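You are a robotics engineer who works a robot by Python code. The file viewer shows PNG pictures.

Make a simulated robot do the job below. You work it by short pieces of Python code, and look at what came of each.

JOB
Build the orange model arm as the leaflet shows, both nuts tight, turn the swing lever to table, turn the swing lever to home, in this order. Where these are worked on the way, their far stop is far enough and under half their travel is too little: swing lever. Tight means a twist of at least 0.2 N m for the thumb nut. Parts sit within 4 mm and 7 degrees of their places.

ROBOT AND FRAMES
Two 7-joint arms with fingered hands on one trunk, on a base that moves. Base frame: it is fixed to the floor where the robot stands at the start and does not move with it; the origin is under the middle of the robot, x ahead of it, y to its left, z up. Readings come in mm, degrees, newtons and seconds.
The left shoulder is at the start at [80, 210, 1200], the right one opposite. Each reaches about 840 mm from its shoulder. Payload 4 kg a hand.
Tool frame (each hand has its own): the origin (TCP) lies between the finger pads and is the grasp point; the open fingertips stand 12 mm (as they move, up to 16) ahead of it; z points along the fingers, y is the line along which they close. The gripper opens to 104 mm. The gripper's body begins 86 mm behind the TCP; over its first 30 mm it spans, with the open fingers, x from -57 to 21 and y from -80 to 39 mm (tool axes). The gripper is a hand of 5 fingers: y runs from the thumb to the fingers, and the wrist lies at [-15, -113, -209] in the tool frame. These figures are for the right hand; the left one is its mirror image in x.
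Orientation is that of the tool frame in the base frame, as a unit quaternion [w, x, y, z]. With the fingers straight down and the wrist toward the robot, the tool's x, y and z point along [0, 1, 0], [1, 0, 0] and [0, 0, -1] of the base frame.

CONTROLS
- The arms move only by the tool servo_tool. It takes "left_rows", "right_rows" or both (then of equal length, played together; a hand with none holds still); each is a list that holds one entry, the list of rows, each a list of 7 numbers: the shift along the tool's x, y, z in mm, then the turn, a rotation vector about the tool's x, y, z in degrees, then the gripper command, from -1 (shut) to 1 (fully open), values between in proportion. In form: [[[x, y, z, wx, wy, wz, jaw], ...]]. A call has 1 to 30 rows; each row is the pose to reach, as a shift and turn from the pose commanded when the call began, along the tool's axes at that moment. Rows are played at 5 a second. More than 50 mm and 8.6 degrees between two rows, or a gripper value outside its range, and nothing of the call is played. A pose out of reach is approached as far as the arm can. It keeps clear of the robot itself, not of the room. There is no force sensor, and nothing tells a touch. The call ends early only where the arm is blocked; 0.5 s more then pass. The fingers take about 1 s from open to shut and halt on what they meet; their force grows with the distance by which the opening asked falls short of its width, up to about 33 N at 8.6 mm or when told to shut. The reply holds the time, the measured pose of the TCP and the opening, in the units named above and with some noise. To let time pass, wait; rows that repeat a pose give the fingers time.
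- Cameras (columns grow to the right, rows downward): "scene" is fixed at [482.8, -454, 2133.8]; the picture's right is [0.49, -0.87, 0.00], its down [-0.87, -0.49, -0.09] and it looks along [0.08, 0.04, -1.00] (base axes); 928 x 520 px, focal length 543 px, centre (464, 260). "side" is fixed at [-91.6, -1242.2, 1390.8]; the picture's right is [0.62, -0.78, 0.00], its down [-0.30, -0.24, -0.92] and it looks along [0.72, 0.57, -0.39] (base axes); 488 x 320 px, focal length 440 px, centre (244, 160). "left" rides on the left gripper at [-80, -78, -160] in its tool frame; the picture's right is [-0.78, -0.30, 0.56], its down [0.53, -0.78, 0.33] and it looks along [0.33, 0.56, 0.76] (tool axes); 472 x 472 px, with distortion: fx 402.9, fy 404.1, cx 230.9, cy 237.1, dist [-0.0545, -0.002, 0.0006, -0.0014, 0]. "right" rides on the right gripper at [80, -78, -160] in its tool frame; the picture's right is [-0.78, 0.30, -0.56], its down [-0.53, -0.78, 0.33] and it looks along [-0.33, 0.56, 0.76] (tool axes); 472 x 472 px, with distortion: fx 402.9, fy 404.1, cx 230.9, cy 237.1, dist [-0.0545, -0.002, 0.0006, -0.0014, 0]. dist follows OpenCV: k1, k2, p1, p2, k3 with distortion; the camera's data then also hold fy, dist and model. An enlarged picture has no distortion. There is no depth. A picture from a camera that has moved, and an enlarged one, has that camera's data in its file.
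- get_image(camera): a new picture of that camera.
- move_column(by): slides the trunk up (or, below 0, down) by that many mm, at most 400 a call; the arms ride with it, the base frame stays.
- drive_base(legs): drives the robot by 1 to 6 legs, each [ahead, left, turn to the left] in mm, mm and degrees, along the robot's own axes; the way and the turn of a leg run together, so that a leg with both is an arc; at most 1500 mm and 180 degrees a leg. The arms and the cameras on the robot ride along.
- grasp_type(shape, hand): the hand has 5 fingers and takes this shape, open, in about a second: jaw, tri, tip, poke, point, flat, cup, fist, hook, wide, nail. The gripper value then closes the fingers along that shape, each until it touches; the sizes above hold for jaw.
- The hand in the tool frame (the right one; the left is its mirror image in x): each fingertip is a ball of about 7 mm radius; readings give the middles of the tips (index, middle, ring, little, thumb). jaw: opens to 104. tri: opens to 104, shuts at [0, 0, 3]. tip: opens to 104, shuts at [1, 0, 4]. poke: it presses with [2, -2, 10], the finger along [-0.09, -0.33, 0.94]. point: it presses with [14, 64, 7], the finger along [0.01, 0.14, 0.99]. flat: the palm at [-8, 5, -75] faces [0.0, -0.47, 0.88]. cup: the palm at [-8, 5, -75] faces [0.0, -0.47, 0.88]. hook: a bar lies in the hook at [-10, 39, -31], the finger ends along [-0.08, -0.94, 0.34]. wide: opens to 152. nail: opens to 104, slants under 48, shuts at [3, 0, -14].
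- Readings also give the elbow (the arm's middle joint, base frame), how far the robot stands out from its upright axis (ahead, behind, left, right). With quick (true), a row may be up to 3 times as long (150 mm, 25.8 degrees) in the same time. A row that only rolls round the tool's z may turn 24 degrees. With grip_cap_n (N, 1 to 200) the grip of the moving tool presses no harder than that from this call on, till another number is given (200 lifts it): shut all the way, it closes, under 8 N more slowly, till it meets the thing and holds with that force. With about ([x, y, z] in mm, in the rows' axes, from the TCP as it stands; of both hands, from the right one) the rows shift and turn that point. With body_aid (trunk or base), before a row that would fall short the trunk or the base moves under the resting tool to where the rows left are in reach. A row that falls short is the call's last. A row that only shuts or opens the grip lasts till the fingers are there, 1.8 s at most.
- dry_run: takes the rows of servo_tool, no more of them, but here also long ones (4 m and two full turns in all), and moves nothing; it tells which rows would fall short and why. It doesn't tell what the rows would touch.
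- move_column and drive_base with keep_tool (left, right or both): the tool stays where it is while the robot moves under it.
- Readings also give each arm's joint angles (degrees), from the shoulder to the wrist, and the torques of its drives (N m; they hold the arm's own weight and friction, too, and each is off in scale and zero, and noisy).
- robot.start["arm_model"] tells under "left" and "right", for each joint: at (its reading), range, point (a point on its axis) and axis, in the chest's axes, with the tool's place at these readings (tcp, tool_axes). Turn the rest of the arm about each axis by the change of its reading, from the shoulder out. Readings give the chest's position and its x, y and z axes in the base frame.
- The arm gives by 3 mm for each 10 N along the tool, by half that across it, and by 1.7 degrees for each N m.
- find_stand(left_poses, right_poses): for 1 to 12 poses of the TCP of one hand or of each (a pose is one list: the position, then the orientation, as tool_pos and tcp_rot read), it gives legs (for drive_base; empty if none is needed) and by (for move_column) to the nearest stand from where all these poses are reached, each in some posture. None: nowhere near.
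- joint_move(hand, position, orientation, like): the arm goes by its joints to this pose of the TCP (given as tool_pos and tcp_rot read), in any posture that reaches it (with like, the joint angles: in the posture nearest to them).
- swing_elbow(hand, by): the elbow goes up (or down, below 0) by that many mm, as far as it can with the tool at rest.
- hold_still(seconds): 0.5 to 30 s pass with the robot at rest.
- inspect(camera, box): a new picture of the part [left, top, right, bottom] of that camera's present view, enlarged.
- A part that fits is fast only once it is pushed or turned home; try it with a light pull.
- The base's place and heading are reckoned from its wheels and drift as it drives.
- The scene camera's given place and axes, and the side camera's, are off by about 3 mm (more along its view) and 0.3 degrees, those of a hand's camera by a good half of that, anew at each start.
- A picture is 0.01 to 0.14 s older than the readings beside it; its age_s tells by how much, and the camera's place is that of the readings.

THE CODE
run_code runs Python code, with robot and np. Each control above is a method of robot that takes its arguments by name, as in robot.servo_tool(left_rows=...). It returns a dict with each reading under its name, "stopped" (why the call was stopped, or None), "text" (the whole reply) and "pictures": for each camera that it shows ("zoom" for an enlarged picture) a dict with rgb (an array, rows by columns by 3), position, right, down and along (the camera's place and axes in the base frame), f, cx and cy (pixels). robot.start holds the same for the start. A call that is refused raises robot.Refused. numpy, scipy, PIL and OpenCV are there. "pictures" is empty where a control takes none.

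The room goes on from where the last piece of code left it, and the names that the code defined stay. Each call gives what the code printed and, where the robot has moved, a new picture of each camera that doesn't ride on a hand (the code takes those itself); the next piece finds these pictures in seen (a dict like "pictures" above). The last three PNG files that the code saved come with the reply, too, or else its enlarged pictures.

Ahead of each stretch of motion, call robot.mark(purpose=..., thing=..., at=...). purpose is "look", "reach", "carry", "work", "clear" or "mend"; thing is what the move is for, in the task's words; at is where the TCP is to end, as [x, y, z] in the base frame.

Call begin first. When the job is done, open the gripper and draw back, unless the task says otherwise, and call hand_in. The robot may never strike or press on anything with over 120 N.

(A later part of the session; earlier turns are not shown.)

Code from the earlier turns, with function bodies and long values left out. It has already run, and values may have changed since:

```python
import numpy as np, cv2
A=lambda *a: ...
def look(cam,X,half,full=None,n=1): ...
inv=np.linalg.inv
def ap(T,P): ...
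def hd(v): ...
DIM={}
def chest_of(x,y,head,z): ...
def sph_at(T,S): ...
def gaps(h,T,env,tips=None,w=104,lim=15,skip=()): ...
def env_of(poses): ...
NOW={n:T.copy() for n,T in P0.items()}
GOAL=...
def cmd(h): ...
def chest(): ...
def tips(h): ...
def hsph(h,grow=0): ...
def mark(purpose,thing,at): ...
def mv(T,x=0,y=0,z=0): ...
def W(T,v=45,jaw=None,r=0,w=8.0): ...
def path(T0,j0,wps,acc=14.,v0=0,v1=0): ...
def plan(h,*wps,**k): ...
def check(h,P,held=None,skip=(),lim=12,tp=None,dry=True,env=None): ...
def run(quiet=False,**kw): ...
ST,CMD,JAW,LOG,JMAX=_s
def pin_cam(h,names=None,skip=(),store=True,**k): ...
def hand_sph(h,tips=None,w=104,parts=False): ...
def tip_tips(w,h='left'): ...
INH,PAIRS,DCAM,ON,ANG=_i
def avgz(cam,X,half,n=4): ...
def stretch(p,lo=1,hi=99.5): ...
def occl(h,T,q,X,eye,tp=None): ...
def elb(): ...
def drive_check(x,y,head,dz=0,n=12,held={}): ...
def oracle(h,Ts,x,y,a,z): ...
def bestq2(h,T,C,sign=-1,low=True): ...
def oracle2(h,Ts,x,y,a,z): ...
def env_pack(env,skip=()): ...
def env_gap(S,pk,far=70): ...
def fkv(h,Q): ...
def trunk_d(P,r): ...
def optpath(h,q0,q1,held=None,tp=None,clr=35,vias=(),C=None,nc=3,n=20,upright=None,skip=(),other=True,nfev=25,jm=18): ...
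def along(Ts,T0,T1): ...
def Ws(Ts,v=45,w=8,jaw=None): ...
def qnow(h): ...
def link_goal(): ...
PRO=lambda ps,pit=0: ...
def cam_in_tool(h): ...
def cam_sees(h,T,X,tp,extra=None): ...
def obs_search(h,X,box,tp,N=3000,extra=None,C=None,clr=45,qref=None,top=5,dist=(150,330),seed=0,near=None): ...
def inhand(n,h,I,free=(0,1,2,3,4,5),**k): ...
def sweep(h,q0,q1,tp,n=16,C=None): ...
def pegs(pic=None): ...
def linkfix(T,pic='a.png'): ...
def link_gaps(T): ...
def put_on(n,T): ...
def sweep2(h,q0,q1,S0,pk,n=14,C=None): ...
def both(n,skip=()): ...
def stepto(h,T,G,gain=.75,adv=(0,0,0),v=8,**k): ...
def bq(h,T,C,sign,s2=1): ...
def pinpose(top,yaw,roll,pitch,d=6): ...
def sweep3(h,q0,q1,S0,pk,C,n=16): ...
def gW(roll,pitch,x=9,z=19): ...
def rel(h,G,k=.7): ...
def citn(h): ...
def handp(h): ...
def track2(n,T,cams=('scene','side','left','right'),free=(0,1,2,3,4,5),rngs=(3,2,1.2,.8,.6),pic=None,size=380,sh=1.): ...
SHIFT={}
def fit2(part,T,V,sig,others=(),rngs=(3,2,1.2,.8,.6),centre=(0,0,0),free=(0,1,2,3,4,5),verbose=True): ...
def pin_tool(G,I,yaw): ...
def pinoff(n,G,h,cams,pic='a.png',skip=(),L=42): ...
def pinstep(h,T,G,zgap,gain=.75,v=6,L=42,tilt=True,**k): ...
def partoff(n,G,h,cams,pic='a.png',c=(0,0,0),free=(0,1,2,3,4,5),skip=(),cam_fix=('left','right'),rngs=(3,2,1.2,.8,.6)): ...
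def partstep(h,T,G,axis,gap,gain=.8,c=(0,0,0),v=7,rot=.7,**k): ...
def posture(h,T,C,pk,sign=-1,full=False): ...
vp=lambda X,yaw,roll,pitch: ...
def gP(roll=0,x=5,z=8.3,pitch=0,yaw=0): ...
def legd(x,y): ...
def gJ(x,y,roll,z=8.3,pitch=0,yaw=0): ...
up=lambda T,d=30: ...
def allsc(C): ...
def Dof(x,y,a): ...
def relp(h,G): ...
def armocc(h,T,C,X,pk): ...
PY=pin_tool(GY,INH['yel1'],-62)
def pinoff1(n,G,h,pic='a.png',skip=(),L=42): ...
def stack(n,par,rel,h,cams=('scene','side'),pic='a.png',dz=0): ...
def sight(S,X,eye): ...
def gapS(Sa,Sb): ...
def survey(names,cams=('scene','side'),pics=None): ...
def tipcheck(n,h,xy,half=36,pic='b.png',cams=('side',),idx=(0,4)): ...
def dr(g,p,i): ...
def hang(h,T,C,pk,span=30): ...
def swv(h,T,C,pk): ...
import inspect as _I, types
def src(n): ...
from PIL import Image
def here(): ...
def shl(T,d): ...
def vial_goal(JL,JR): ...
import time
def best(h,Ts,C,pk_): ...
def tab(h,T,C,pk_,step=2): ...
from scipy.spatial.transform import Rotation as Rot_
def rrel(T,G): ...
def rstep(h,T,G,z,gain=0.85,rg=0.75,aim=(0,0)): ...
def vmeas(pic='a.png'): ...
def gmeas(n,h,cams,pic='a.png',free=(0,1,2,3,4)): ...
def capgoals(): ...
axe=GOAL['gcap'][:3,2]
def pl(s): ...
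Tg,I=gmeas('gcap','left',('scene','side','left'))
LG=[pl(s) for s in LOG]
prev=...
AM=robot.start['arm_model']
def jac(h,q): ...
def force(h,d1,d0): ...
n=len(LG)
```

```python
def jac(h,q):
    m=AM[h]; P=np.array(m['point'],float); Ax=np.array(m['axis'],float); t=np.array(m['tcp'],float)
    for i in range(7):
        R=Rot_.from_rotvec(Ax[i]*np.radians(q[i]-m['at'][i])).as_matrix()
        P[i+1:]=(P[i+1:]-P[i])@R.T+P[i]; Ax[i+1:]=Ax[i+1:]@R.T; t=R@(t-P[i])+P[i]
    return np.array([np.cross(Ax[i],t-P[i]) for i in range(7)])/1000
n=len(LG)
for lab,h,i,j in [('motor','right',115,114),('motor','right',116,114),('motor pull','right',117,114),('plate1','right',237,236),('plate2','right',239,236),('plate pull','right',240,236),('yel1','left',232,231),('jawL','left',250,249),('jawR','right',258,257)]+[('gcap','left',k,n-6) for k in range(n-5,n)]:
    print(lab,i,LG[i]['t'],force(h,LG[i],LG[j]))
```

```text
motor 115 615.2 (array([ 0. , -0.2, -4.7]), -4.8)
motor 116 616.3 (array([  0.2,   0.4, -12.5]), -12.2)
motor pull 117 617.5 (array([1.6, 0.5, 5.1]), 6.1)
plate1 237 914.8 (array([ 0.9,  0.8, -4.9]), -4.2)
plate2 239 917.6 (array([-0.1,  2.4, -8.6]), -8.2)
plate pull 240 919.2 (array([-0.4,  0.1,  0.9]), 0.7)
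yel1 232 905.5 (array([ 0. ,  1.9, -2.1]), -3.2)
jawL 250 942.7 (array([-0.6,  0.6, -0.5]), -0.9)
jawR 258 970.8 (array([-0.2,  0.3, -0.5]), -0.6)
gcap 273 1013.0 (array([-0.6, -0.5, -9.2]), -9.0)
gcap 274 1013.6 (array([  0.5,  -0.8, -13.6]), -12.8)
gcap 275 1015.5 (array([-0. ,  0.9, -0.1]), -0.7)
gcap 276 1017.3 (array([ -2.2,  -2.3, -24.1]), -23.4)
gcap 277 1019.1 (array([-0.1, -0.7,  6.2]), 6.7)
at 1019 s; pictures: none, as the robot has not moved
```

```python
for h in ('left','right'):
    ref=None
    for i,d in enumerate(LG):
        q=A(d[h+'_joint angles'])
        if ref is None or np.abs(q-A(LG[ref][h+'_joint angles'])).max()>9: ref=i; continue
        F,fz=force(h,d,LG[ref])
        if np.linalg.norm(F)>3.5 and i<272:
            print(h[0],i,'ref',ref,d['t'],np.round(d[h+'_tool_pos']).astype(int),d[h+'_gripper_width'],d[h+'_shape'],F,np.round(d['robot x, y, heading']).astype(int))
```

```text
l 28 ref 26 275.8 [ 550 -291  918] 12.7 tip [-0.2 -3.1 -2.6] [ 271 -286  -16]
l 29 ref 26 277.1 [ 558 -280  918] 13.0 tip [ 2.2 -1.7 -4.1] [ 270 -286  -16]
l 30 ref 26 277.9 [ 560 -279  918] 12.9 tip [ 3.9  4.8 -1.5] [ 270 -286  -16]
l 31 ref 26 281.8 [ 560 -280  918] 13.4 tip [ 1.8  1.  -4.9] [ 271 -286  -16]
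l 32 ref 26 282.9 [ 561 -281  918] 12.5 tip [ 0.5  0.1 -5.3] [ 270 -286  -16]
l 33 ref 26 284.5 [ 561 -280  918] 12.3 tip [ 0.5  1.3 -4.9] [ 271 -286  -16]
l 34 ref 26 288.3 [ 561 -280  918] 12.3 tip [ 0.1  1.5 -4.2] [ 271 -286  -16]
l 35 ref 26 289.3 [ 560 -279  918] 12.3 tip [ 0.4  0.8 -5. ] [ 271 -286  -16]
l 36 ref 26 294.7 [ 560 -279  918] 12.9 tip [-0.3  3.2 -2.9] [ 270 -286  -16]
l 37 ref 26 300.8 [ 560 -279  918] 12.8 tip [ 0.7  2.2 -3.5] [ 271 -286  -16]
l 38 ref 26 306.6 [ 560 -279  917] 13.8 tip [ 1.5  2.9 -3.1] [ 271 -286  -16]
l 39 ref 26 312.5 [ 560 -279  917] 13.9 tip [ 1.1  3.5 -2.2] [ 270 -286  -16]
l 40 ref 26 318.3 [ 559 -279  917] 13.9 tip [ 1.1  3.  -2. ] [ 271 -286  -16]
l 41 ref 26 323.7 [ 559 -279  917] 13.9 tip [ 0.9  2.5 -2.7] [ 270 -286  -16]
l 42 ref 26 329.1 [ 559 -279  917] 13.9 tip [ 1.5  2.5 -3.2] [ 270 -286  -16]
l 43 ref 26 334.6 [ 559 -279  917] 13.9 tip [ 0.9  2.3 -2.6] [ 270 -286  -16]
l 57 ref 26 402.2 [ 559 -279  917] 13.6 tip [-0.   3.5 -0.6] [ 271 -286  -16]
l 62 ref 26 417.5 [ 559 -279  917] 13.8 tip [ 1.3  1.2 -3.3] [ 271 -286  -16]
l 142 ref 139 680.6 [ 574 -334  945] 14.0 tip [ 3.3 -0.4 -1.6] [ 271 -286  -16]
l 144 ref 143 683.8 [ 604 -341  946] 13.2 tip [ 5.7 -1.1 -0.7] [ 270 -286  -16]
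l 146 ref 143 687.4 [ 605 -340  946] 11.5 tip [14.9 -2.9 -4. ] [ 270 -285  -16]
l 147 ref 143 688.4 [ 604 -341  946] 11.4 tip [ 3.8 -1.1 -1.8] [ 271 -286  -16]
l 153 ref 143 697.3 [ 603 -342  946] 12.0 tip [18.6  0.5 -3.7] [ 270 -286  -16]
l 155 ref 143 699.2 [ 600 -341  946] 11.5 tip [-4.9  1.  -0.8] [ 271 -286  -16]
l 156 ref 143 699.9 [ 598 -341  947] 11.5 tip [-4.3  0.8  1.1] [ 270 -286  -16]
l 157 ref 143 702.5 [ 602 -342  948] 10.6 tip [ 3.  -0.3 -2.6] [ 271 -286  -16]
l 192 ref 191 811.1 [ 620 -306 1051] 16.9 tri [ 4.6 -1.6  1.8] [ 219 -609    7]
l 193 ref 191 812.4 [ 616 -305 1051] 16.2 tri [-6.7  0.3  0. ] [ 220 -609    7]
l 194 ref 191 813.8 [ 620 -307 1050] 16.2 tri [-5.1 -0.3 -0.2] [ 220 -609    7]
l 215 ref 211 863.0 [ 630 -413 1186] 9.4 tip [-1.6  1.1 -7.2] [ 220 -609    7]
l 245 ref 243 932.3 [ 477 -717  861] 26.3 tip [ 1.5 -0.3 -4. ] [  60 -552    4]
r 7 ref 4 21.3 [ 634 -329  933] 85.3 jaw [-0.6  0.9 -8.9] [ 271 -286  -16]
r 21 ref 19 219.4 [ 706 -362  915] 17.1 tri [-0.2  0.5 -7.6] [ 271 -286  -16]
r 31 ref 25 281.8 [ 702 -359  924] 0.1 poke [-5.8 -0.5 -8.4] [ 271 -286  -16]
r 32 ref 25 282.9 [ 703 -354  921] 0.1 poke [-3.3  5.5 -6.1] [ 270 -286  -16]
r 62 ref 61 417.5 [ 705 -357  907] 34.7 tri [-7.5 -4.3  3. ] [ 271 -286  -16]
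r 115 ref 113 615.2 [ 632 -399  935] 27.1 tri [ 0.6 -0.2 -5.2] [ 270 -286  -16]
r 116 ref 113 616.3 [ 631 -398  934] 29.0 tri [  0.7   0.4 -12.9] [ 270 -286  -16]
r 117 ref 113 617.5 [ 631 -400  936] 27.3 tri [2.2 0.5 4.6] [ 271 -286  -16]
r 129 ref 128 647.9 [ 633 -365 1025] 36.0 tri [-1.4  1.5 -8.4] [ 271 -286  -16]
r 131 ref 128 651.9 [ 632 -366 1020] 36.2 tri [ -1.   -0.1 -13.2] [ 270 -286  -16]
r 132 ref 128 653.5 [ 634 -365 1027] 35.6 tri [-0.  -1.8  3.1] [ 271 -286  -16]
r 133 ref 128 654.3 [ 633 -366 1022] 35.6 tri [-1.1 -0.8 -3.3] [ 271 -286  -16]
r 177 ref 175 765.2 [ 951 -901  862] 20.6 tri [-1.8  0.8 -3.2] [ 220 -609    7]
r 228 ref 225 900.9 [ 713 -754 1078] 45.0 tri [ 0.2 -0.1  3.7] [  60 -552    4]
r 230 ref 225 902.4 [ 713 -754 1078] 44.6 tri [ 0.5 -0.1  3.5] [  60 -552    4]
r 231 ref 225 903.9 [ 713 -754 1078] 44.6 tri [ 0.1 -0.2  3.7] [  60 -552    4]
r 237 ref 234 914.8 [ 596 -587 1151] 44.5 tri [ 0.3  0.8 -4.4] [  60 -552    4]
r 239 ref 234 917.6 [ 596 -587 1150] 44.4 tri [-0.7  2.3 -8.1] [  60 -552    4]
r 253 ref 252 956.5 [ 911 -748  863] 25.8 tip [ 0.8 -0.6 -4. ] [ 241 -543    4]
r 254 ref 252 957.8 [ 912 -749  861] 15.1 tip [-0.2  0.5 -3.8] [ 241 -543    4]
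at 1019 s; pictures: none, as the robot has not moved
```

```python
def rd(d): return {k:round(float(v),1) for k,v in d.items()}
for n in ('wrist','grip','yel1','yel2','blue1','link','tube'): print(n,rd(DIM[n]),np.round(NOW[n][:3,3],1),np.round(hd(NOW[n]),1))
NOW['gcap']=Tg
for n,p_ in (('tube','elbow'),('wrist','tube'),('grip','wrist'),('jawL','grip'),('jawR','grip'),('yel1','wrist'),('yel2','elbow')):
    r=inv(NOW[p_])@NOW[n]; print(n,'on',p_,np.round(r[:3,3],1),np.round(np.degrees(Rot_.from_matrix(r[:3,:3]).as_rotvec()),1))
print(np.round(PY,2) if isinstance(PY,np.ndarray) else type(PY), np.round(INH['yel1'],1))
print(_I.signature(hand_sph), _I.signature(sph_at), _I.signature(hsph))
```

```text
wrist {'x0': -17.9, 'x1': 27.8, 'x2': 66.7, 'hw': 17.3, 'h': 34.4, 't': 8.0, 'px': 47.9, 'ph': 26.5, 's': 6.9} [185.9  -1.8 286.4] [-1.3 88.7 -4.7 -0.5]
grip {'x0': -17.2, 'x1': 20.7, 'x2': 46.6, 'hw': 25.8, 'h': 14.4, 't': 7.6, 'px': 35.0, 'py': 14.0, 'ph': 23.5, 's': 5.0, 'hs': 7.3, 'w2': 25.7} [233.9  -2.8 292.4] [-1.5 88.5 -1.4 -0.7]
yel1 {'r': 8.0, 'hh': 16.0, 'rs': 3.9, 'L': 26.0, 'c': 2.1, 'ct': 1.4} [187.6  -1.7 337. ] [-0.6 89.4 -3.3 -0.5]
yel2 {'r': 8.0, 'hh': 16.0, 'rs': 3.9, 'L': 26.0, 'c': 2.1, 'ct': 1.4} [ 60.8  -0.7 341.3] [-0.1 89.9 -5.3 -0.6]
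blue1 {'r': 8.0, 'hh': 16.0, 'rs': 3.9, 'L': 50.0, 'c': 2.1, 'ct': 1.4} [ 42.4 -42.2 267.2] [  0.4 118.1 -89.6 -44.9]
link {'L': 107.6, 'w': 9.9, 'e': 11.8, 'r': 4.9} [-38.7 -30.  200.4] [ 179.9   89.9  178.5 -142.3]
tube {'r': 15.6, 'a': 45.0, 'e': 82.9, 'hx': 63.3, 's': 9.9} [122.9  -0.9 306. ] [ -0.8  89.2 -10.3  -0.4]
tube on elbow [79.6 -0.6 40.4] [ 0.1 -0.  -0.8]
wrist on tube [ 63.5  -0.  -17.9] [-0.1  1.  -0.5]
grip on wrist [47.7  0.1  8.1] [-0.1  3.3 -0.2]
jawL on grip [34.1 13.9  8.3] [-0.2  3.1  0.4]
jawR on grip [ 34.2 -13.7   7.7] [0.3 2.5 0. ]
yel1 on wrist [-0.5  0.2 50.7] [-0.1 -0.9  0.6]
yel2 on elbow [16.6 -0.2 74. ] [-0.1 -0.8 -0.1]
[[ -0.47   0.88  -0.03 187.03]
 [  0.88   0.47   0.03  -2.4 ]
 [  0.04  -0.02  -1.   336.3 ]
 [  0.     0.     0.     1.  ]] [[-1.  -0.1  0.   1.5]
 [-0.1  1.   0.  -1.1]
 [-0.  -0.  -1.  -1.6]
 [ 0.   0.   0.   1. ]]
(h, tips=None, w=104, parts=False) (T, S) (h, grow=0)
at 1019 s; pictures: none, as the robot has not moved
```

```python
print(ST['t'],ST['left_gripper_width'],np.round(cmd('left')[:3,3],1),ST['left_joint angles'])
envN={k:v for k,v in NOW.items()}
pk0=env_pack(env_of(envN,),skip=()) 
Y2=NOW['yel2']
CC=chest()
for y in (-48,-35,-20,-5):
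    T=vp(ap(Y2,A([0,0,-7.0])),y,0,0)
    print('yaw',y,'open28',gaps('left',T,env_of(envN),tips=tip_tips(28,'left'),w=28,lim=14),'shut',gaps('left',T,env_of(envN),tips=tip_tips(14,'left'),w=14,lim=14,skip=('yel2',)))
    a,g,m,Q,E=swv('left',T,CC,pk0)
    print('    ',[(int(a[k]),int(g[k]),int(m[k])) for k in range(len(a)) if a[k] in(10,30,50,70)])
```

```text
1019.1 31.4 [ 17.3   0.1 348. ] [45.7, 39.5, -52.8, 106.3, 61.0, -96.3, -33.4]
yaw -48 open28 {'tube': (7.8, 'tip'), 'yel2': (6.0, 'tip'), 'elbow': (1.7, 'tip'), 'gcap': (3.7, 'th')} shut {'tube': (8.5, 'tip'), 'elbow': (1.8, 'tip'), 'gcap': (4.3, 'th')}
     [(10, 88, 9), (30, 120, 21), (50, 120, 36), (70, 120, 38)]
yaw -35 open28 {'tube': (9.5, 'tip'), 'yel2': (6.0, 'tip'), 'elbow': (1.8, 'tip'), 'gcap': (9.2, 'f2')} shut {'tube': (9.6, 'tip'), 'elbow': (1.9, 'tip'), 'gcap': (9.2, 'f2')}
     [(10, 102, 12), (30, 120, 24), (50, 120, 33), (70, 120, 33)]
yaw -20 open28 {'tube': (9.6, 'tip'), 'yel2': (6.0, 'tip'), 'elbow': (2.0, 'tip'), 'gcap': (8.5, 'f2')} shut {'tube': (9.7, 'tip'), 'elbow': (2.0, 'tip'), 'gcap': (8.5, 'f2')}
     [(10, 120, 15), (30, 120, 24), (50, 120, 28), (70, 120, 28)]
yaw -5 open28 {'tube': (9.7, 'tip'), 'yel2': (6.0, 'tip'), 'elbow': (2.1, 'tip'), 'gcap': (7.6, 'f2')} shut {'tube': (9.7, 'tip'), 'elbow': (2.1, 'tip'), 'gcap': (7.6, 'f2')}
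     [(10, 120, 16), (30, 120, 21), (50, 120, 25), (70, 120, 25)]
at 1019 s; pictures: none, as the robot has not moved
```

```python
def tocmd(h,T): return T@inv(handp(h))@cmd(h)
PY2=vp(ap(Y2,A([0,0,-5.0])),-25,0,0)
Lc=cmd('left'); Ln=mv(Lc,*(-axe*2.0))
PYc=mv(tocmd('left',PY2),z=-1.0)
P1=[(Ln,0.),(Ln,38.),(Ln,47.)]
P2=path(Ln,47.,[W(mv(Ln,z=25),v=12,jaw=47,r=8),W(mv(PYc,z=31),v=16,jaw=32,r=10),W(PYc,v=9,jaw=30)],acc=5)
PL=P1+P2
check('left',P2,lim=10,dry=False,tp=lambda w:tip_tips(w,'left'))
mark('reach','yellow pin',PYc)
run(left=PL)
pin_cam('left',store=False)
Ty=track2('yel2',NOW['yel2'],cams=('scene','side','left'),free=(0,1,2),pic='a.png',sh=0.5); s=SHIFT['left'].copy()
print('head in tool',np.round(ap(inv(handp('left'))@mv(Ty,*s),A([0,0,-5.])),2),tips('left')[[0,4]])
Tg=track2('gcap',NOW['gcap'],cams=('scene','side','left'),free=(0,1,2,3,4),pic='b.png',sh=0.5); rrel(Tg,GOAL['gcap'])
```

```text
left 12 rows; margin 20 end q [ 48.  38. -68. 117.  44. -87.  -0.] gaps {'gcap/tip': (4.0, 0), 'yel2/tip': (7.1, 11), 'elbow/tip': (3.7, 11)}
left t 1023.1 at [ 62.87  -1.1  337.37] off [ 1.77 -0.72 -2.33] [ 0.19 -0.07 -0.08] w 29.3 q [ 43.  30. -59. 118.  39. -92.  -7.]
left sees ['base', 'elbow', 'turn', 'wrist', 'tube', 'motor', 'yel1', 'yel2', 'blue1'] n 1973 med 0.14 in 0.83 delta [-0.73  1.22  0.62  0.07  0.14  0.25] sd [0.08 0.11 0.23 0.04 0.04 0.07]
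  used [-0.74  1.17  0.68  0.06  0.11  0.16] hand shift [-0.54  1.01  0.71]
yel2 ['side', 'left'] fit2: n [84, 86] med 0.11 in 0.91 [np.int64(149)] moved [-0.26 -0.12  0.07] sd [0.54 0.39 0.28] shifts [[-0.0, -0.0, -0.0], [0.1, 0.2, 0.2]]
head in tool [ 0.84 -0.93  2.04] [[  0.5  22.    4.1]
 [  0.8 -22.9   3. ]]
gcap ['side', 'left'] fit2: n [72, 36] med 0.08 in 0.97 [np.int64(104)] moved [-0.17  0.17 -0.19 -0.29  0.05] sd [0.8  0.53 0.33 0.55 0.52] shifts [[0.0, 0.0, 0.0], [-0.0, -0.1, -0.0]]
  foot [-0.01  0.03 -0.02] lean xy deg [-0.01  0.11]
at 1023 s; pictures: scene, side, a.png, b.png
```

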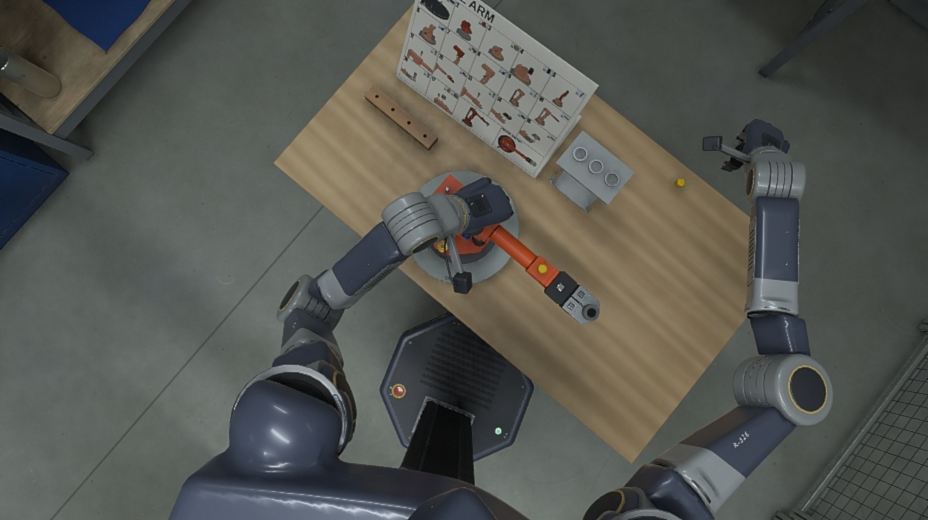

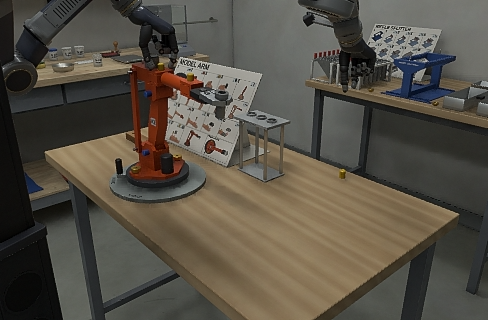

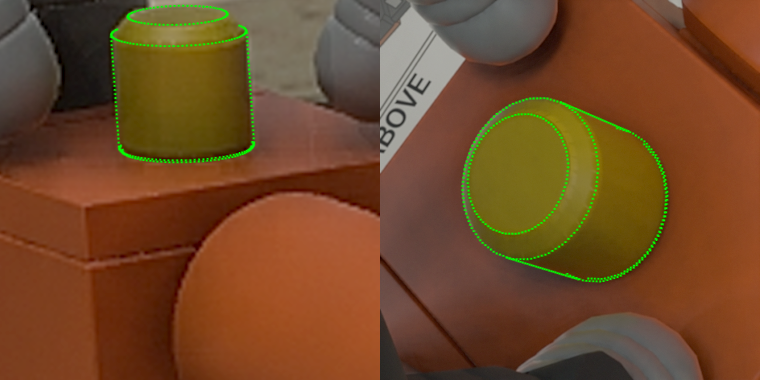

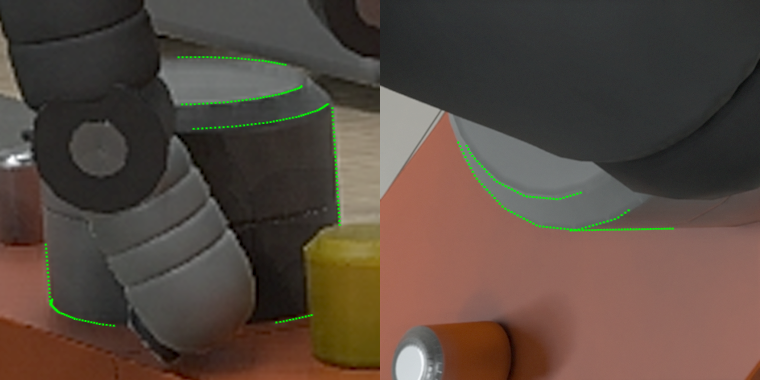

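```python
NOW['gcap']=Tg; NOW['yel2']=Ty
ref=dict(ST)
Tq=shl(cmd('left'),[0.5,-0.4,-1.3])
T2=mv(Tq,*(-axe*11.0))
mark('work','yellow pin',T2)
run(left=[(Tq,30.),(Tq,0.),(Tq,0.)],grip_cap_n=24)
ref=dict(ST); print(tips('left')[[0,4]])
run(left=plan('left',W(T2,v=3),acc=2.5))
print('force',force('left',ST,ref))
E3=track2('elbow',NOW['elbow'],cams=('scene','side'),pic='c.png')
p=look('side',ap(NOW['yel2'],A([0,0,-8])),30); Image.fromarray(p['rgb']).resize((700,700*p['rgb'].shape[0]//p['rgb'].shape[1])).save('b.png')
```

```text
left t 1024.9 at [ 60.72  -0.48 339.17] off [ 0.24  0.05 -1.83] [ 0.28  0.   -0.08] w 7.1 q [ 43.  31. -59. 118.  39. -92.  -7.]
[[ -1.6   9.5   4.1]
 [ -0.4 -14.2   3.4]]
left t 1026.5 at [ 60.65   0.42 337.17] off [0.47 0.92 7.17] [ 0.99 -0.17 -0.08] w 7.6 q [ 44.  30. -59. 117.  39. -91.  -8.]
force (array([ -0.2,   2.1, -19.1]), -20.2)
elbow ['scene', 'side'] fit2: n [115, 493] med 0.16 in 0.77 [np.int64(444)] moved [-0.17 -0.47 -0.09  0.18  0.18  0.05] sd [0.22 0.23 0.23 0.16 0.09 0.13] shifts [[0.0, 0.0, 0.0], [-0.0, -0.0, -0.0]]
at 1027 s; pictures: scene, side, c.png, b.png
```

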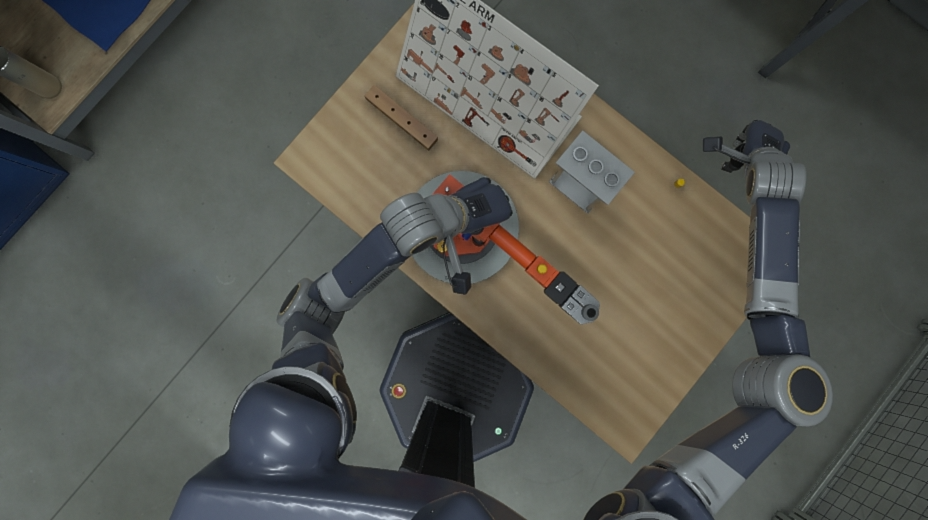

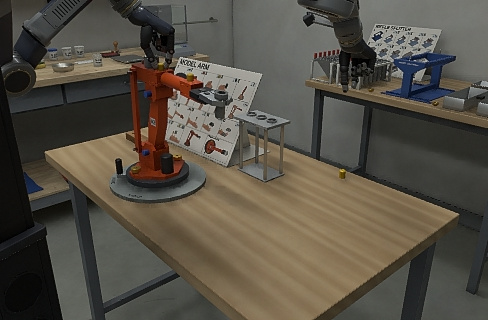

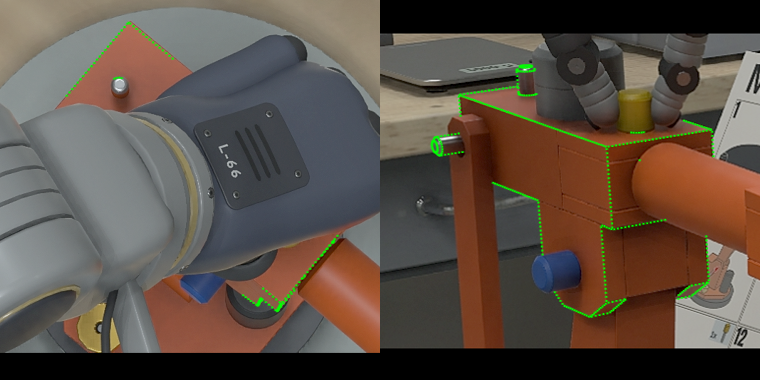

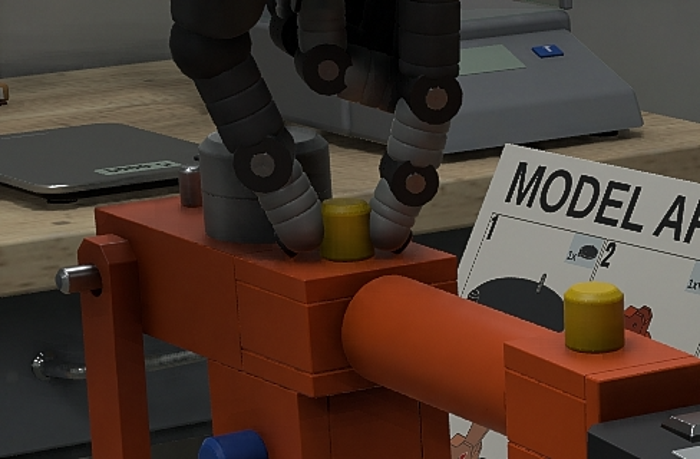

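```python
p=avgz('side',ap(NOW['yel2'],A([0,0,-11])),24,4); q=look('left',ap(NOW['yel2'],A([0,0,-11])),24)
a=np.array(Image.fromarray(stretch(p['rgb']) if False else p['rgb'].astype(np.uint8)).resize((800,int(800*p['rgb'].shape[0]/p['rgb'].shape[1])),Image.LANCZOS))
Image.fromarray((255*(a/255.)**0.6).astype(np.uint8)).save('a.png')
Image.fromarray((255*(q['rgb']/255.)**0.7).astype(np.uint8)).resize((600,600)).save('b.png')
pin_cam('left',store=False); print(ap(inv(NOW['yel2'])@handp('left'),tips('left')[[0,4]]))
```

```text
left sees ['base', 'elbow', 'turn', 'wrist', 'tube', 'motor', 'yel1', 'A2', 'blue1'] n 2042 med 0.12 in 0.86 delta [-0.91  1.36 -0.34  0.06  0.13  0.17] sd [0.07 0.11 0.26 0.04 0.03 0.07]
  used [-0.91  1.27 -0.16  0.06  0.11  0.11] hand shift [-0.67  1.11 -0.13]
[[  6.36   9.67  -6.84]
 [ -5.02 -10.8   -4.65]]
at 1027 s; pictures: a.png, b.png
```

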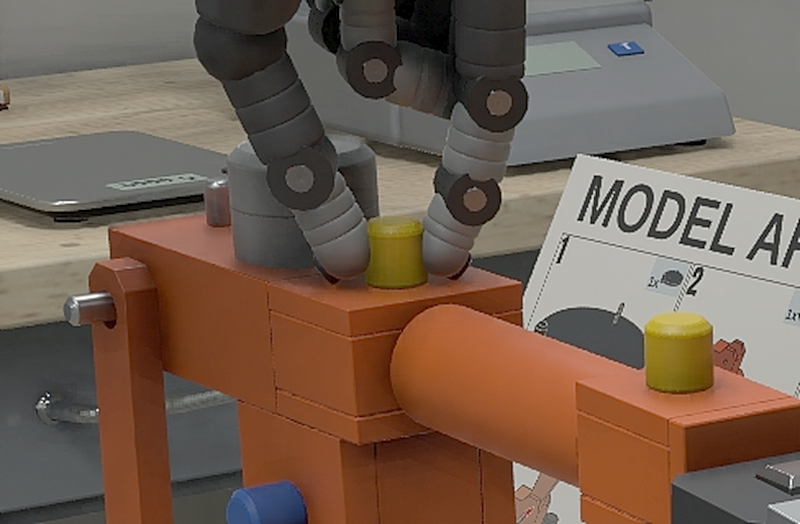

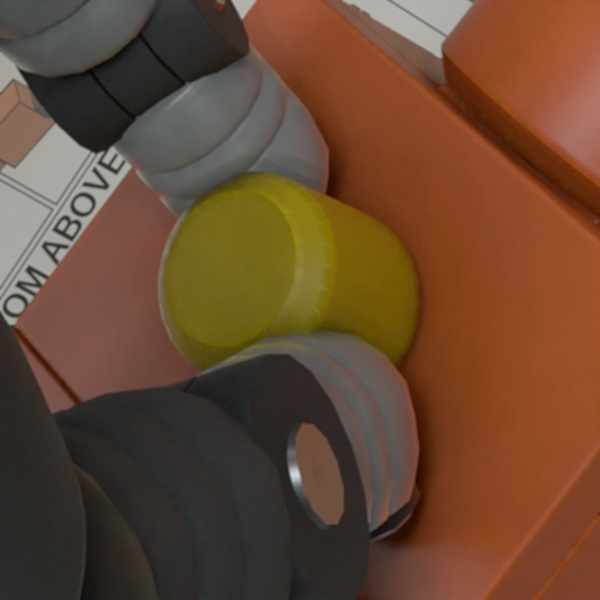

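```python
T2=mv(Tq,*(-axe*14.5))
mark('work','yellow pin',T2)
run(left=plan('left',W(T2,v=2),acc=2.5))
print('force',force('left',ST,ref))
T3=mv(Tq,*(axe*1.8))
run(left=plan('left',W(T3,v=4),acc=2.5))
print('force',force('left',ST,ref))
pin_cam('left',store=False)
Ty=track2('yel2',NOW['yel2'],cams=('side','left'),free=(0,1,2),pic='a.png',sh=0.5)
E3=track2('elbow',NOW['elbow'],cams=('scene','side','left'),pic='c.png')
print(np.round((inv(E3)@Ty)[:3,3],2))
p=avgz('side',ap(NOW['yel2'],A([0,0,-11])),24,3); Image.fromarray((255*(p['rgb']/255.)**0.6).astype(np.uint8)).resize((800,int(800*p['rgb'].shape[0]/p['rgb'].shape[1])),Image.LANCZOS).save('b.png')
```

```text
left t 1027.3 at [ 60.91   0.67 336.97] off [ 0.82  1.16 10.47] [ 1.15 -0.19 -0.08] w 7.1 q [ 45.  30. -60. 117.  39. -90.  -8.]
force (array([  0.8,   1. , -25.2]), -25.4)
left t 1028.7 at [ 61.53  -0.44 342.47] off [ 1.    0.1  -0.33] [ 0.21  0.09 -0.08] w 6.7 q [ 43.  32. -59. 118.  40. -92.  -6.]
force (array([0.3, 1.1, 0.9]), 0.5)
left sees ['base', 'elbow', 'turn', 'wrist', 'tube', 'motor', 'yel1', 'A2', 'blue1'] n 2066 med 0.12 in 0.85 delta [-1.5   1.61  0.16  0.03  0.17  0.26] sd [0.07 0.1  0.25 0.04 0.03 0.07]
  used [-1.5   1.52  0.32  0.04  0.15  0.18] hand shift [-1.15  1.4   0.35]
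yel2 ['side', 'left'] fit2: n [21, 23] med 0.25 in 0.55 [np.int64(23)] moved [-1.7   3.4  -0.64] sd [0.64 0.52 0.5 ] shifts [[0.0, 0.0, -0.0], [-0.0, -0.0, 0.0]]
elbow ['scene', 'side', 'left'] fit2: n [115, 491, 334] med 0.12 in 0.82 [np.int64(733)] moved [-0.43 -0.32  0.05  0.2   0.1  -0.04] sd [0.21 0.21 0.22 0.1  0.07 0.08] shifts [[0.0, 0.0, 0.0], [-0.0, -0.0, -0.1], [0.4, 0.2, 0.5]]
[14.98  3.55 73.4 ]
at 1029 s; pictures: scene, side, a.png, c.png, b.png
```

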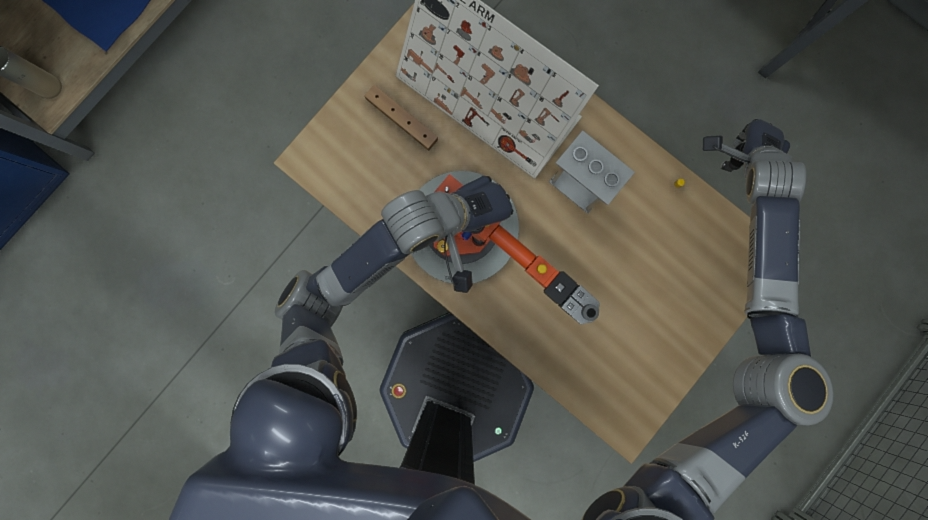

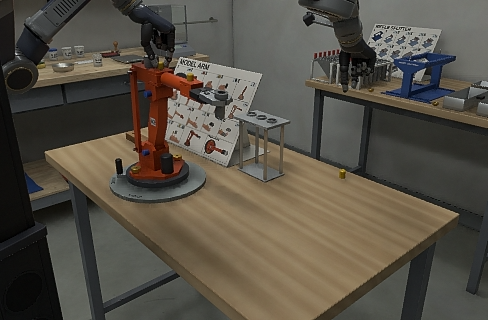

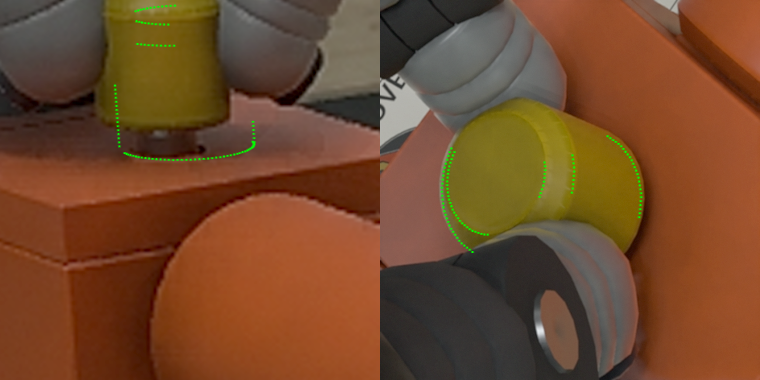

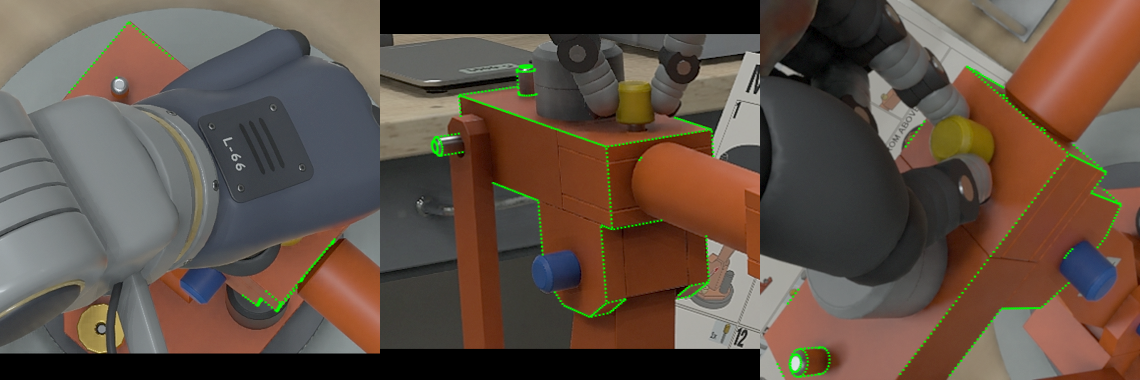

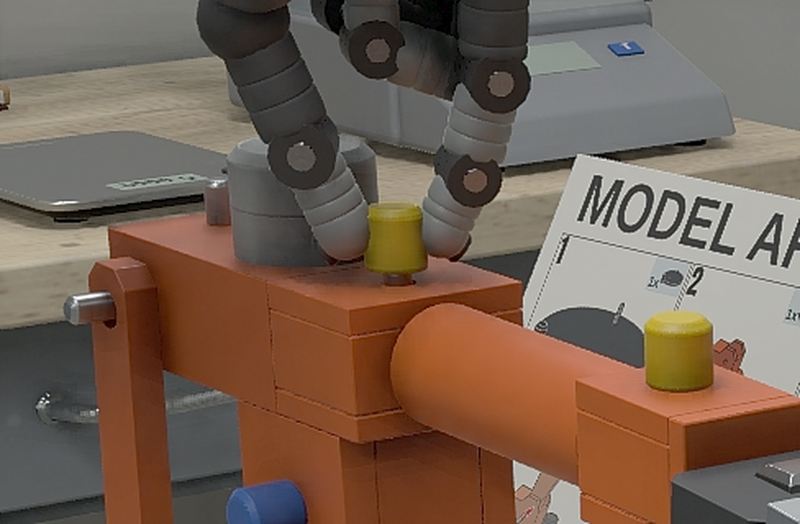

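```python
mark('work','yellow pin',T2)
run(left=plan('left',W(mv(Tq,*(-axe*15.5)),v=4),acc=2.5))
print('force',force('left',ST,ref))
T3=mv(Tq,*(-axe*0.5))
run(left=plan('left',W(T3,v=4),acc=2.0))
print('force',force('left',ST,ref))
p=avgz('side',ap(NOW['yel2'],A([0,0,-11])),16,4); Image.fromarray((255*(p['rgb']/255.)**0.6).astype(np.uint8)).resize((800,int(800*p['rgb'].shape[0]/p['rgb'].shape[1])),Image.LANCZOS).save('b.png')
```

```text
left t 1030.2 at [ 61.67  -0.71 337.47] off [ 1.61 -0.22 11.96] [ 0.99 -0.17 -0.08] w 6.9 q [ 44.  30. -60. 117.  39. -91.  -8.]
force (array([ -0.4,   0.2, -27.4]), -27.7)
left t 1031.7 at [ 60.84  -0.06 341.57] off [0.38 0.48 1.07] [ 0.02 -0.05 -0.08] w 6.9 q [ 43.  31. -59. 118.  40. -92.  -6.]
force (array([-1.3,  1. ,  2.2]), 1.1)
at 1032 s; pictures: scene, side, b.png
```

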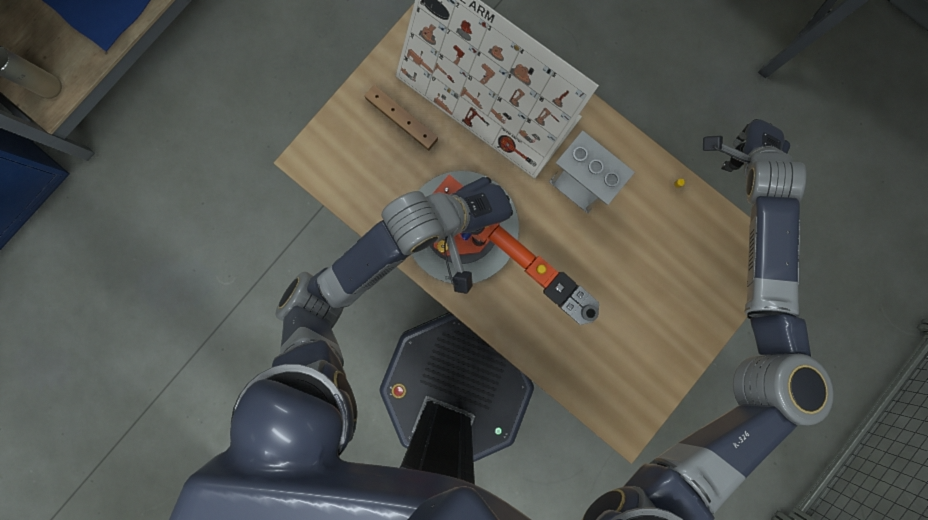

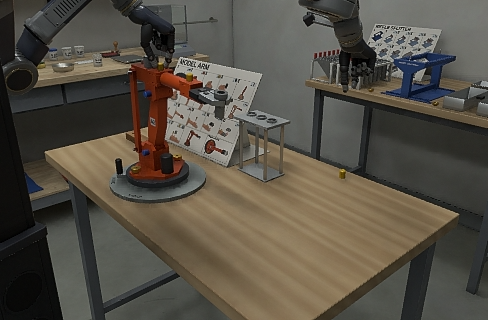

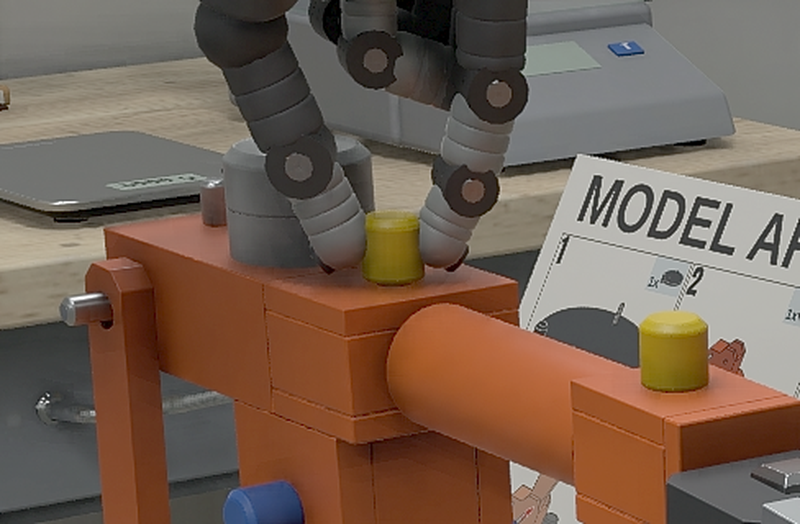

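```python
pin_cam('left',store=False)
E3=track2('elbow',NOW['elbow'],cams=('scene','side','left'),pic='c.png'); sE={k:v.copy() for k,v in SHIFT.items()}
Ty=track2('yel2',mv(E3@inv(NOW['elbow'])@NOW['yel2'],z=0.8),cams=('side','left'),free=(0,1,2),pic='a.png',sh=0.5)
print(np.round((inv(E3)@Ty)[:3,3],2),'nominal z',DIM['elbow']['zt']+16)
q=look('left',ap(NOW['yel2'],A([0,0,-14])),14); Image.fromarray((255*(q['rgb']/255.)**0.7).astype(np.uint8)).resize((600,600)).save('b.png')
```

```text
left sees ['base', 'elbow', 'turn', 'wrist', 'tube', 'motor', 'yel1', 'blue1', 'A2'] n 2082 med 0.13 in 0.83 delta [-0.33  2.65  0.37 -0.2   0.19  0.33] sd [0.08 0.11 0.27 0.04 0.03 0.07]
  used [-0.36  2.46  0.74 -0.13  0.13  0.24] hand shift [-0.07  2.72  0.75]
elbow ['scene', 'side', 'left'] fit2: n [117, 495, 335] med 0.13 in 0.81 [np.int64(732)] moved [-0.55 -1.28  0.07  0.34  0.11 -0.02] sd [0.21 0.2  0.22 0.11 0.07 0.08] shifts [[0.0, 0.0, 0.0], [-0.0, -0.1, -0.1], [0.4, 1.0, 0.5]]
yel2 ['side', 'left'] fit2: n [41, 34] med 0.21 in 0.71 [np.int64(51)] moved [0.41 1.66 0.52] sd [0.57 0.64 0.34] shifts [[-0.0, -0.0, -0.0], [0.1, 0.1, 0.1]]
[16.71  1.31 75.41] nominal z 73.93973999456504
at 1032 s; pictures: c.png, a.png, b.png
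```

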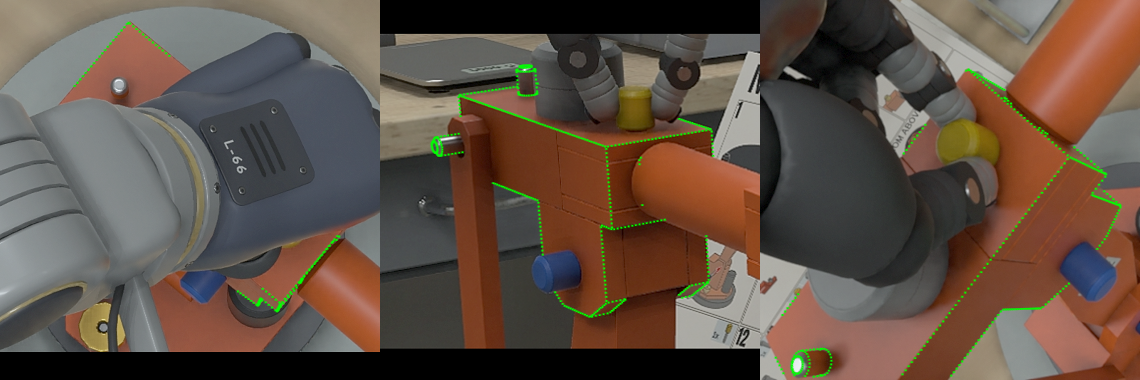

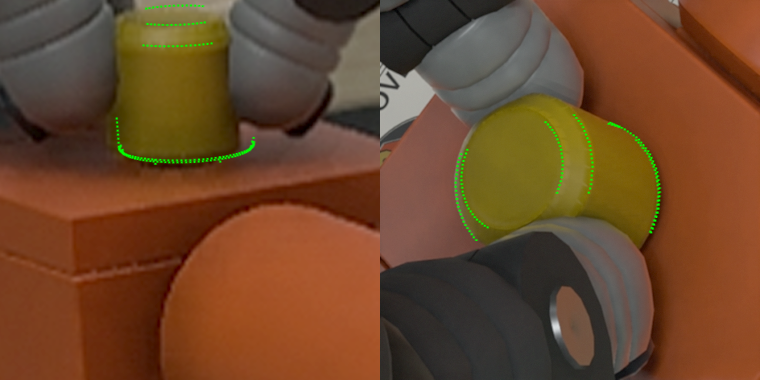

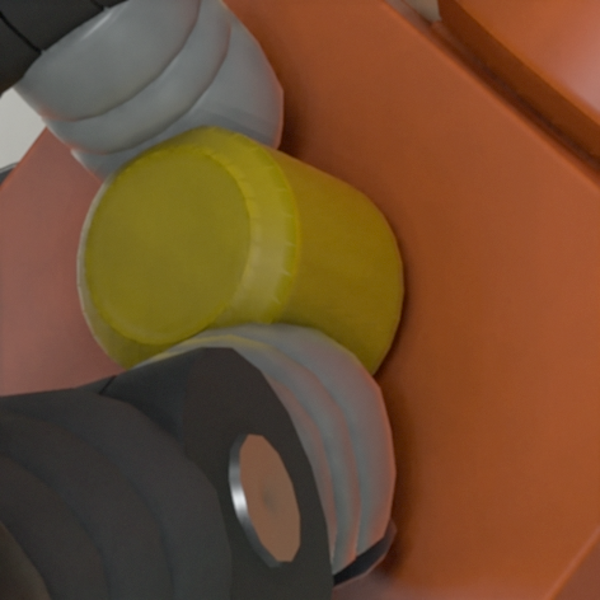

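```python
def sq_pose(P,top,bot,head,thumb_down=True):
    # pinch whose tip centres lie on the line bot->top (points in frame P); tool z horizontal-ish with given heading in P
    top=A(top);bot=A(bot); u=top-bot; u/=np.linalg.norm(u)
    y=u if thumb_down else -u
    z=A([np.cos(np.radians(head)),np.sin(np.radians(head)),0]); z-=y*(z@y); z/=np.linalg.norm(z)
    T=np.eye(4); T[:3,:3]=np.c_[np.cross(y,z),y,z]; T[:3,3]=(top+bot)/2-z*3.5+y*0.5
    return P@T
envN=dict(NOW); pk0=env_pack(env_of(envN))
for td in (True,False):
  for head in (45,60,75,90,110):
    T=sq_pose(NOW['grip'],(-4,-15.5,19.4),(-4,-11,-13),head,td)
    g=gaps('left',T,env_of(envN),tips=tip_tips(40,'left'),w=40,lim=8)
    out=[]
    for z in (1460,1250):
        C=chest_of(*here(),z)
        try:
            a,gp,m,Q,E=swv('left',T,C,pk0)
            out.append((z,[(int(a[k]),int(gp[k]),int(m[k])) for k in range(len(a)) if a[k] in(0,30,60)],np.round(Q[np.argmin(abs(a-30))]).astype(int).tolist()))
        except Exception as e: out.append((z,'none'))
    print(td,head,g); [print('    ',o) for o in out]
```

```text
True 45 {'wrist': (-6.6, 'f3'), 'grip': (6.2, 'f1'), 'tube': (-1.2, 'f3'), 'yel1': (5.5, 'f2')}
     (1460, [(0, 58, -57), (30, 58, -1), (60, 58, -3)], [75, 15, -117, 64, 166, -78, -159])
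     (1250, [(0, 58, -57), (30, 58, 1), (60, 58, -3)], [82, 24, -118, 109, 163, -43, -140])
True 60 {'wrist': (5.3, 'f0'), 'grip': (7.3, 'f1')}
     (1460, [(0, 86, -45), (30, 86, -10), (60, 86, 10)], [82, 17, -135, 67, -174, -76, 178])
     (1250, [(0, 86, -45), (30, 86, -6), (60, 86, 18)], [87, 27, -134, 113, -169, -38, 178])
True 75 {'wrist': (7.3, 'tip'), 'grip': (6.4, 'f1')}
     (1460, [(0, 112, -32), (30, 112, 7), (60, 112, 11)], [69, 17, -139, 65, -151, -82, 152])
     (1250, [(0, 106, -32), (30, 107, 7), (60, 112, 14)], [75, 28, -140, 113, -136, -48, 133])
True 90 {'wrist': (7.3, 'tip')}
     (1460, [(0, 117, -32), (30, 117, 19), (60, 117, 7)], [41, 15, -127, 61, -131, -95, 133])
     (1250, [(0, 99, -32), (30, 94, 13), (60, 114, 18)], [53, 26, -133, 109, -121, -67, 106])
True 110 {'wrist': (7.3, 'tip')}
     (1460, [(0, 110, 12), (30, 110, 2), (60, 110, -9)], [-14, 14, -83, 49, -114, -112, 118])
     (1250, [(0, 81, -32), (30, 70, 25), (60, 70, 4)], [16, 22, -107, 98, -115, -89, 85])
False 45 {'wrist': (1.4, 'th'), 'grip': (5.4, 'f1')}
     (1460, [(0, 120, -44), (30, 120, 9), (60, 120, 15)], [89, 29, -138, 117, 25, -40, 161])
     (1250, [(0, 58, 9), (30, 85, -7), (60, 110, 9)], [24, 36, -58, 137, 40, -91, -179])
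False 60 {'wrist': (3.3, 'th')}
     (1460, [(0, 120, -32), (30, 120, 2), (60, 120, 11)], [77, 31, -144, 118, -17, -43, -148])
     (1250, [(0, 84, 1), (30, 79, 6), (60, 90, 6)], [12, 33, -65, 140, 13, -97, -162])
False 75 {'wrist': (5.3, 'th')}
     (1460, [(0, 120, -32), (30, 120, 7), (60, 119, 14)], [55, 29, -140, 115, -36, -64, -118])
     (1250, [(0, 98, -2), (30, 72, 7), (60, 43, 7)], [-5, 33, -66, 137, -12, -107, -148])
False 90 {'wrist': (6.7, 'tip')}
     (1460, [(0, 120, -32), (30, 120, 22), (60, 80, 17)], [29, 25, -124, 108, -40, -85, -103])
     (1250, [(0, 98, 12), (30, 66, -2), (60, 14, -8)], [-22, 35, -61, 129, -29, -117, -138])
False 110 {'wrist': (6.7, 'tip'), 'grip': (3.0, 'f2'), 'jawR': (3.8, 'f1')}
     (1460, [(0, 120, 26), (30, 120, 11), (60, 61, 1)], [-9, 23, -92, 95, -40, -104, -90])
     (1250, [(0, 85, 8), (30, 76, -11), (60, 5, -22)], [-39, 39, -52, 114, -42, -127, -127])
at 1032 s; pictures: none, as the robot has not moved
```

```python
def sq_plate(head,td):
    s=-1 if np.sin(np.radians(head))>0 else 1
    return sq_pose(NOW['grip'],(-4,15.5*s,19.4),(-4,11*s,-13),head,td)
def sq_jaw(n,head,td):
    return sq_pose(NOW[n],(12.5,0,17),(9,0,-12.6),head,td)
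ENV=env_of(envN)
res=[]
t0=time.time()
for h in ('left','right'):
  for td in (True,False):
    for head in list(range(45,150,15))+list(range(210,320,15)):
        T=sq_plate(head,td)
        g=gaps(h,T,ENV,tips=tip_tips(40,h),w=40,lim=20); gm=min([v[0] for v in g.values()]+[20])
        if gm<2: continue
        for S in (here(),(296,-535,12),(150,-520,5)):
            for z in (1460,1350,1250):
                C=chest_of(*S,z)
                for sg_ in (-1,1):
                    s=posture(h,T,C,pk0,sign=sg_)
                    if s is not None and s>24: res.append((round(float(s)),h,td,head,round(gm),tuple(int(x) for x in S),z,sg_))
print(time.time()-t0)
res.sort(key=lambda r:-r[0])
for S in set(r[5] for r in res):
    for h in ('left','right'):
        for r in [r for r in res if r[5]==S and r[1]==h][:9]: print(r)
```

```text
1.9460837841033936
(62, 'left', True, 60, 5, (150, -520, 5), 1350, 1)
(60, 'left', True, 75, 6, (150, -520, 5), 1250, 1)
(58, 'left', True, 60, 5, (150, -520, 5), 1250, 1)
(54, 'left', True, 75, 6, (150, -520, 5), 1350, 1)
(54, 'left', True, 75, 6, (150, -520, 5), 1250, -1)
(52, 'left', True, 90, 7, (150, -520, 5), 1250, 1)
(50, 'left', False, 60, 3, (150, -520, 5), 1460, -1)
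(50, 'left', False, 75, 5, (150, -520, 5), 1460, -1)
(49, 'left', True, 90, 7, (150, -520, 5), 1250, -1)
(42, 'right', True, 75, 5, (150, -520, 5), 1250, 1)
(41, 'right', True, 75, 5, (150, -520, 5), 1250, -1)
(40, 'right', False, 75, 6, (150, -520, 5), 1460, -1)
(36, 'right', True, 105, 6, (150, -520, 5), 1250, 1)
(34, 'right', True, 105, 6, (150, -520, 5), 1350, 1)
(34, 'right', False, 105, 7, (150, -520, 5), 1460, -1)
(33, 'right', True, 90, 7, (150, -520, 5), 1250, -1)
(33, 'right', True, 90, 7, (150, -520, 5), 1250, 1)
(32, 'right', False, 75, 6, (150, -520, 5), 1460, 1)
(59, 'left', True, 60, 5, (296, -535, 12), 1350, 1)
(58, 'left', True, 60, 5, (296, -535, 12), 1250, 1)
(58, 'left', True, 75, 6, (296, -535, 12), 1350, 1)
(57, 'left', True, 90, 7, (296, -535, 12), 1250, 1)
(55, 'left', True, 75, 6, (296, -535, 12), 1250, 1)
(53, 'left', True, 105, 7, (296, -535, 12), 1250, 1)
(51, 'left', True, 90, 7, (296, -535, 12), 1250, -1)
(51, 'left', False, 90, 7, (296, -535, 12), 1460, -1)
(50, 'left', True, 90, 7, (296, -535, 12), 1350, 1)
(53, 'right', True, 105, 6, (296, -535, 12), 1250, 1)
(49, 'right', False, 105, 7, (296, -535, 12), 1460, -1)
(45, 'right', True, 105, 6, (296, -535, 12), 1250, -1)
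(42, 'right', True, 90, 7, (296, -535, 12), 1250, 1)
(42, 'right', True, 105, 6, (296, -535, 12), 1350, 1)
(41, 'right', True, 90, 7, (296, -535, 12), 1250, -1)
(41, 'right', False, 90, 7, (296, -535, 12), 1460, -1)
(37, 'right', True, 105, 6, (296, -535, 12), 1350, -1)
(35, 'right', False, 105, 7, (296, -535, 12), 1350, -1)
(38, 'left', True, 60, 5, (286, -374, 18), 1350, 1)
(37, 'left', True, 60, 5, (286, -374, 18), 1460, 1)
(36, 'left', True, 75, 6, (286, -374, 18), 1350, 1)
(34, 'left', True, 60, 5, (286, -374, 18), 1250, 1)
(33, 'left', True, 75, 6, (286, -374, 18), 1250, 1)
(29, 'left', True, 75, 6, (286, -374, 18), 1460, 1)
(25, 'left', True, 105, 7, (286, -374, 18), 1250, -1)
(25, 'left', True, 105, 7, (286, -374, 18), 1250, 1)
(32, 'right', True, 210, 2, (286, -374, 18), 1250, 1)
(25, 'right', False, 135, 5, (286, -374, 18), 1460, -1)
(25, 'right', False, 135, 5, (286, -374, 18), 1460, 1)
at 1032 s; pictures: none, as the robot has not moved
```

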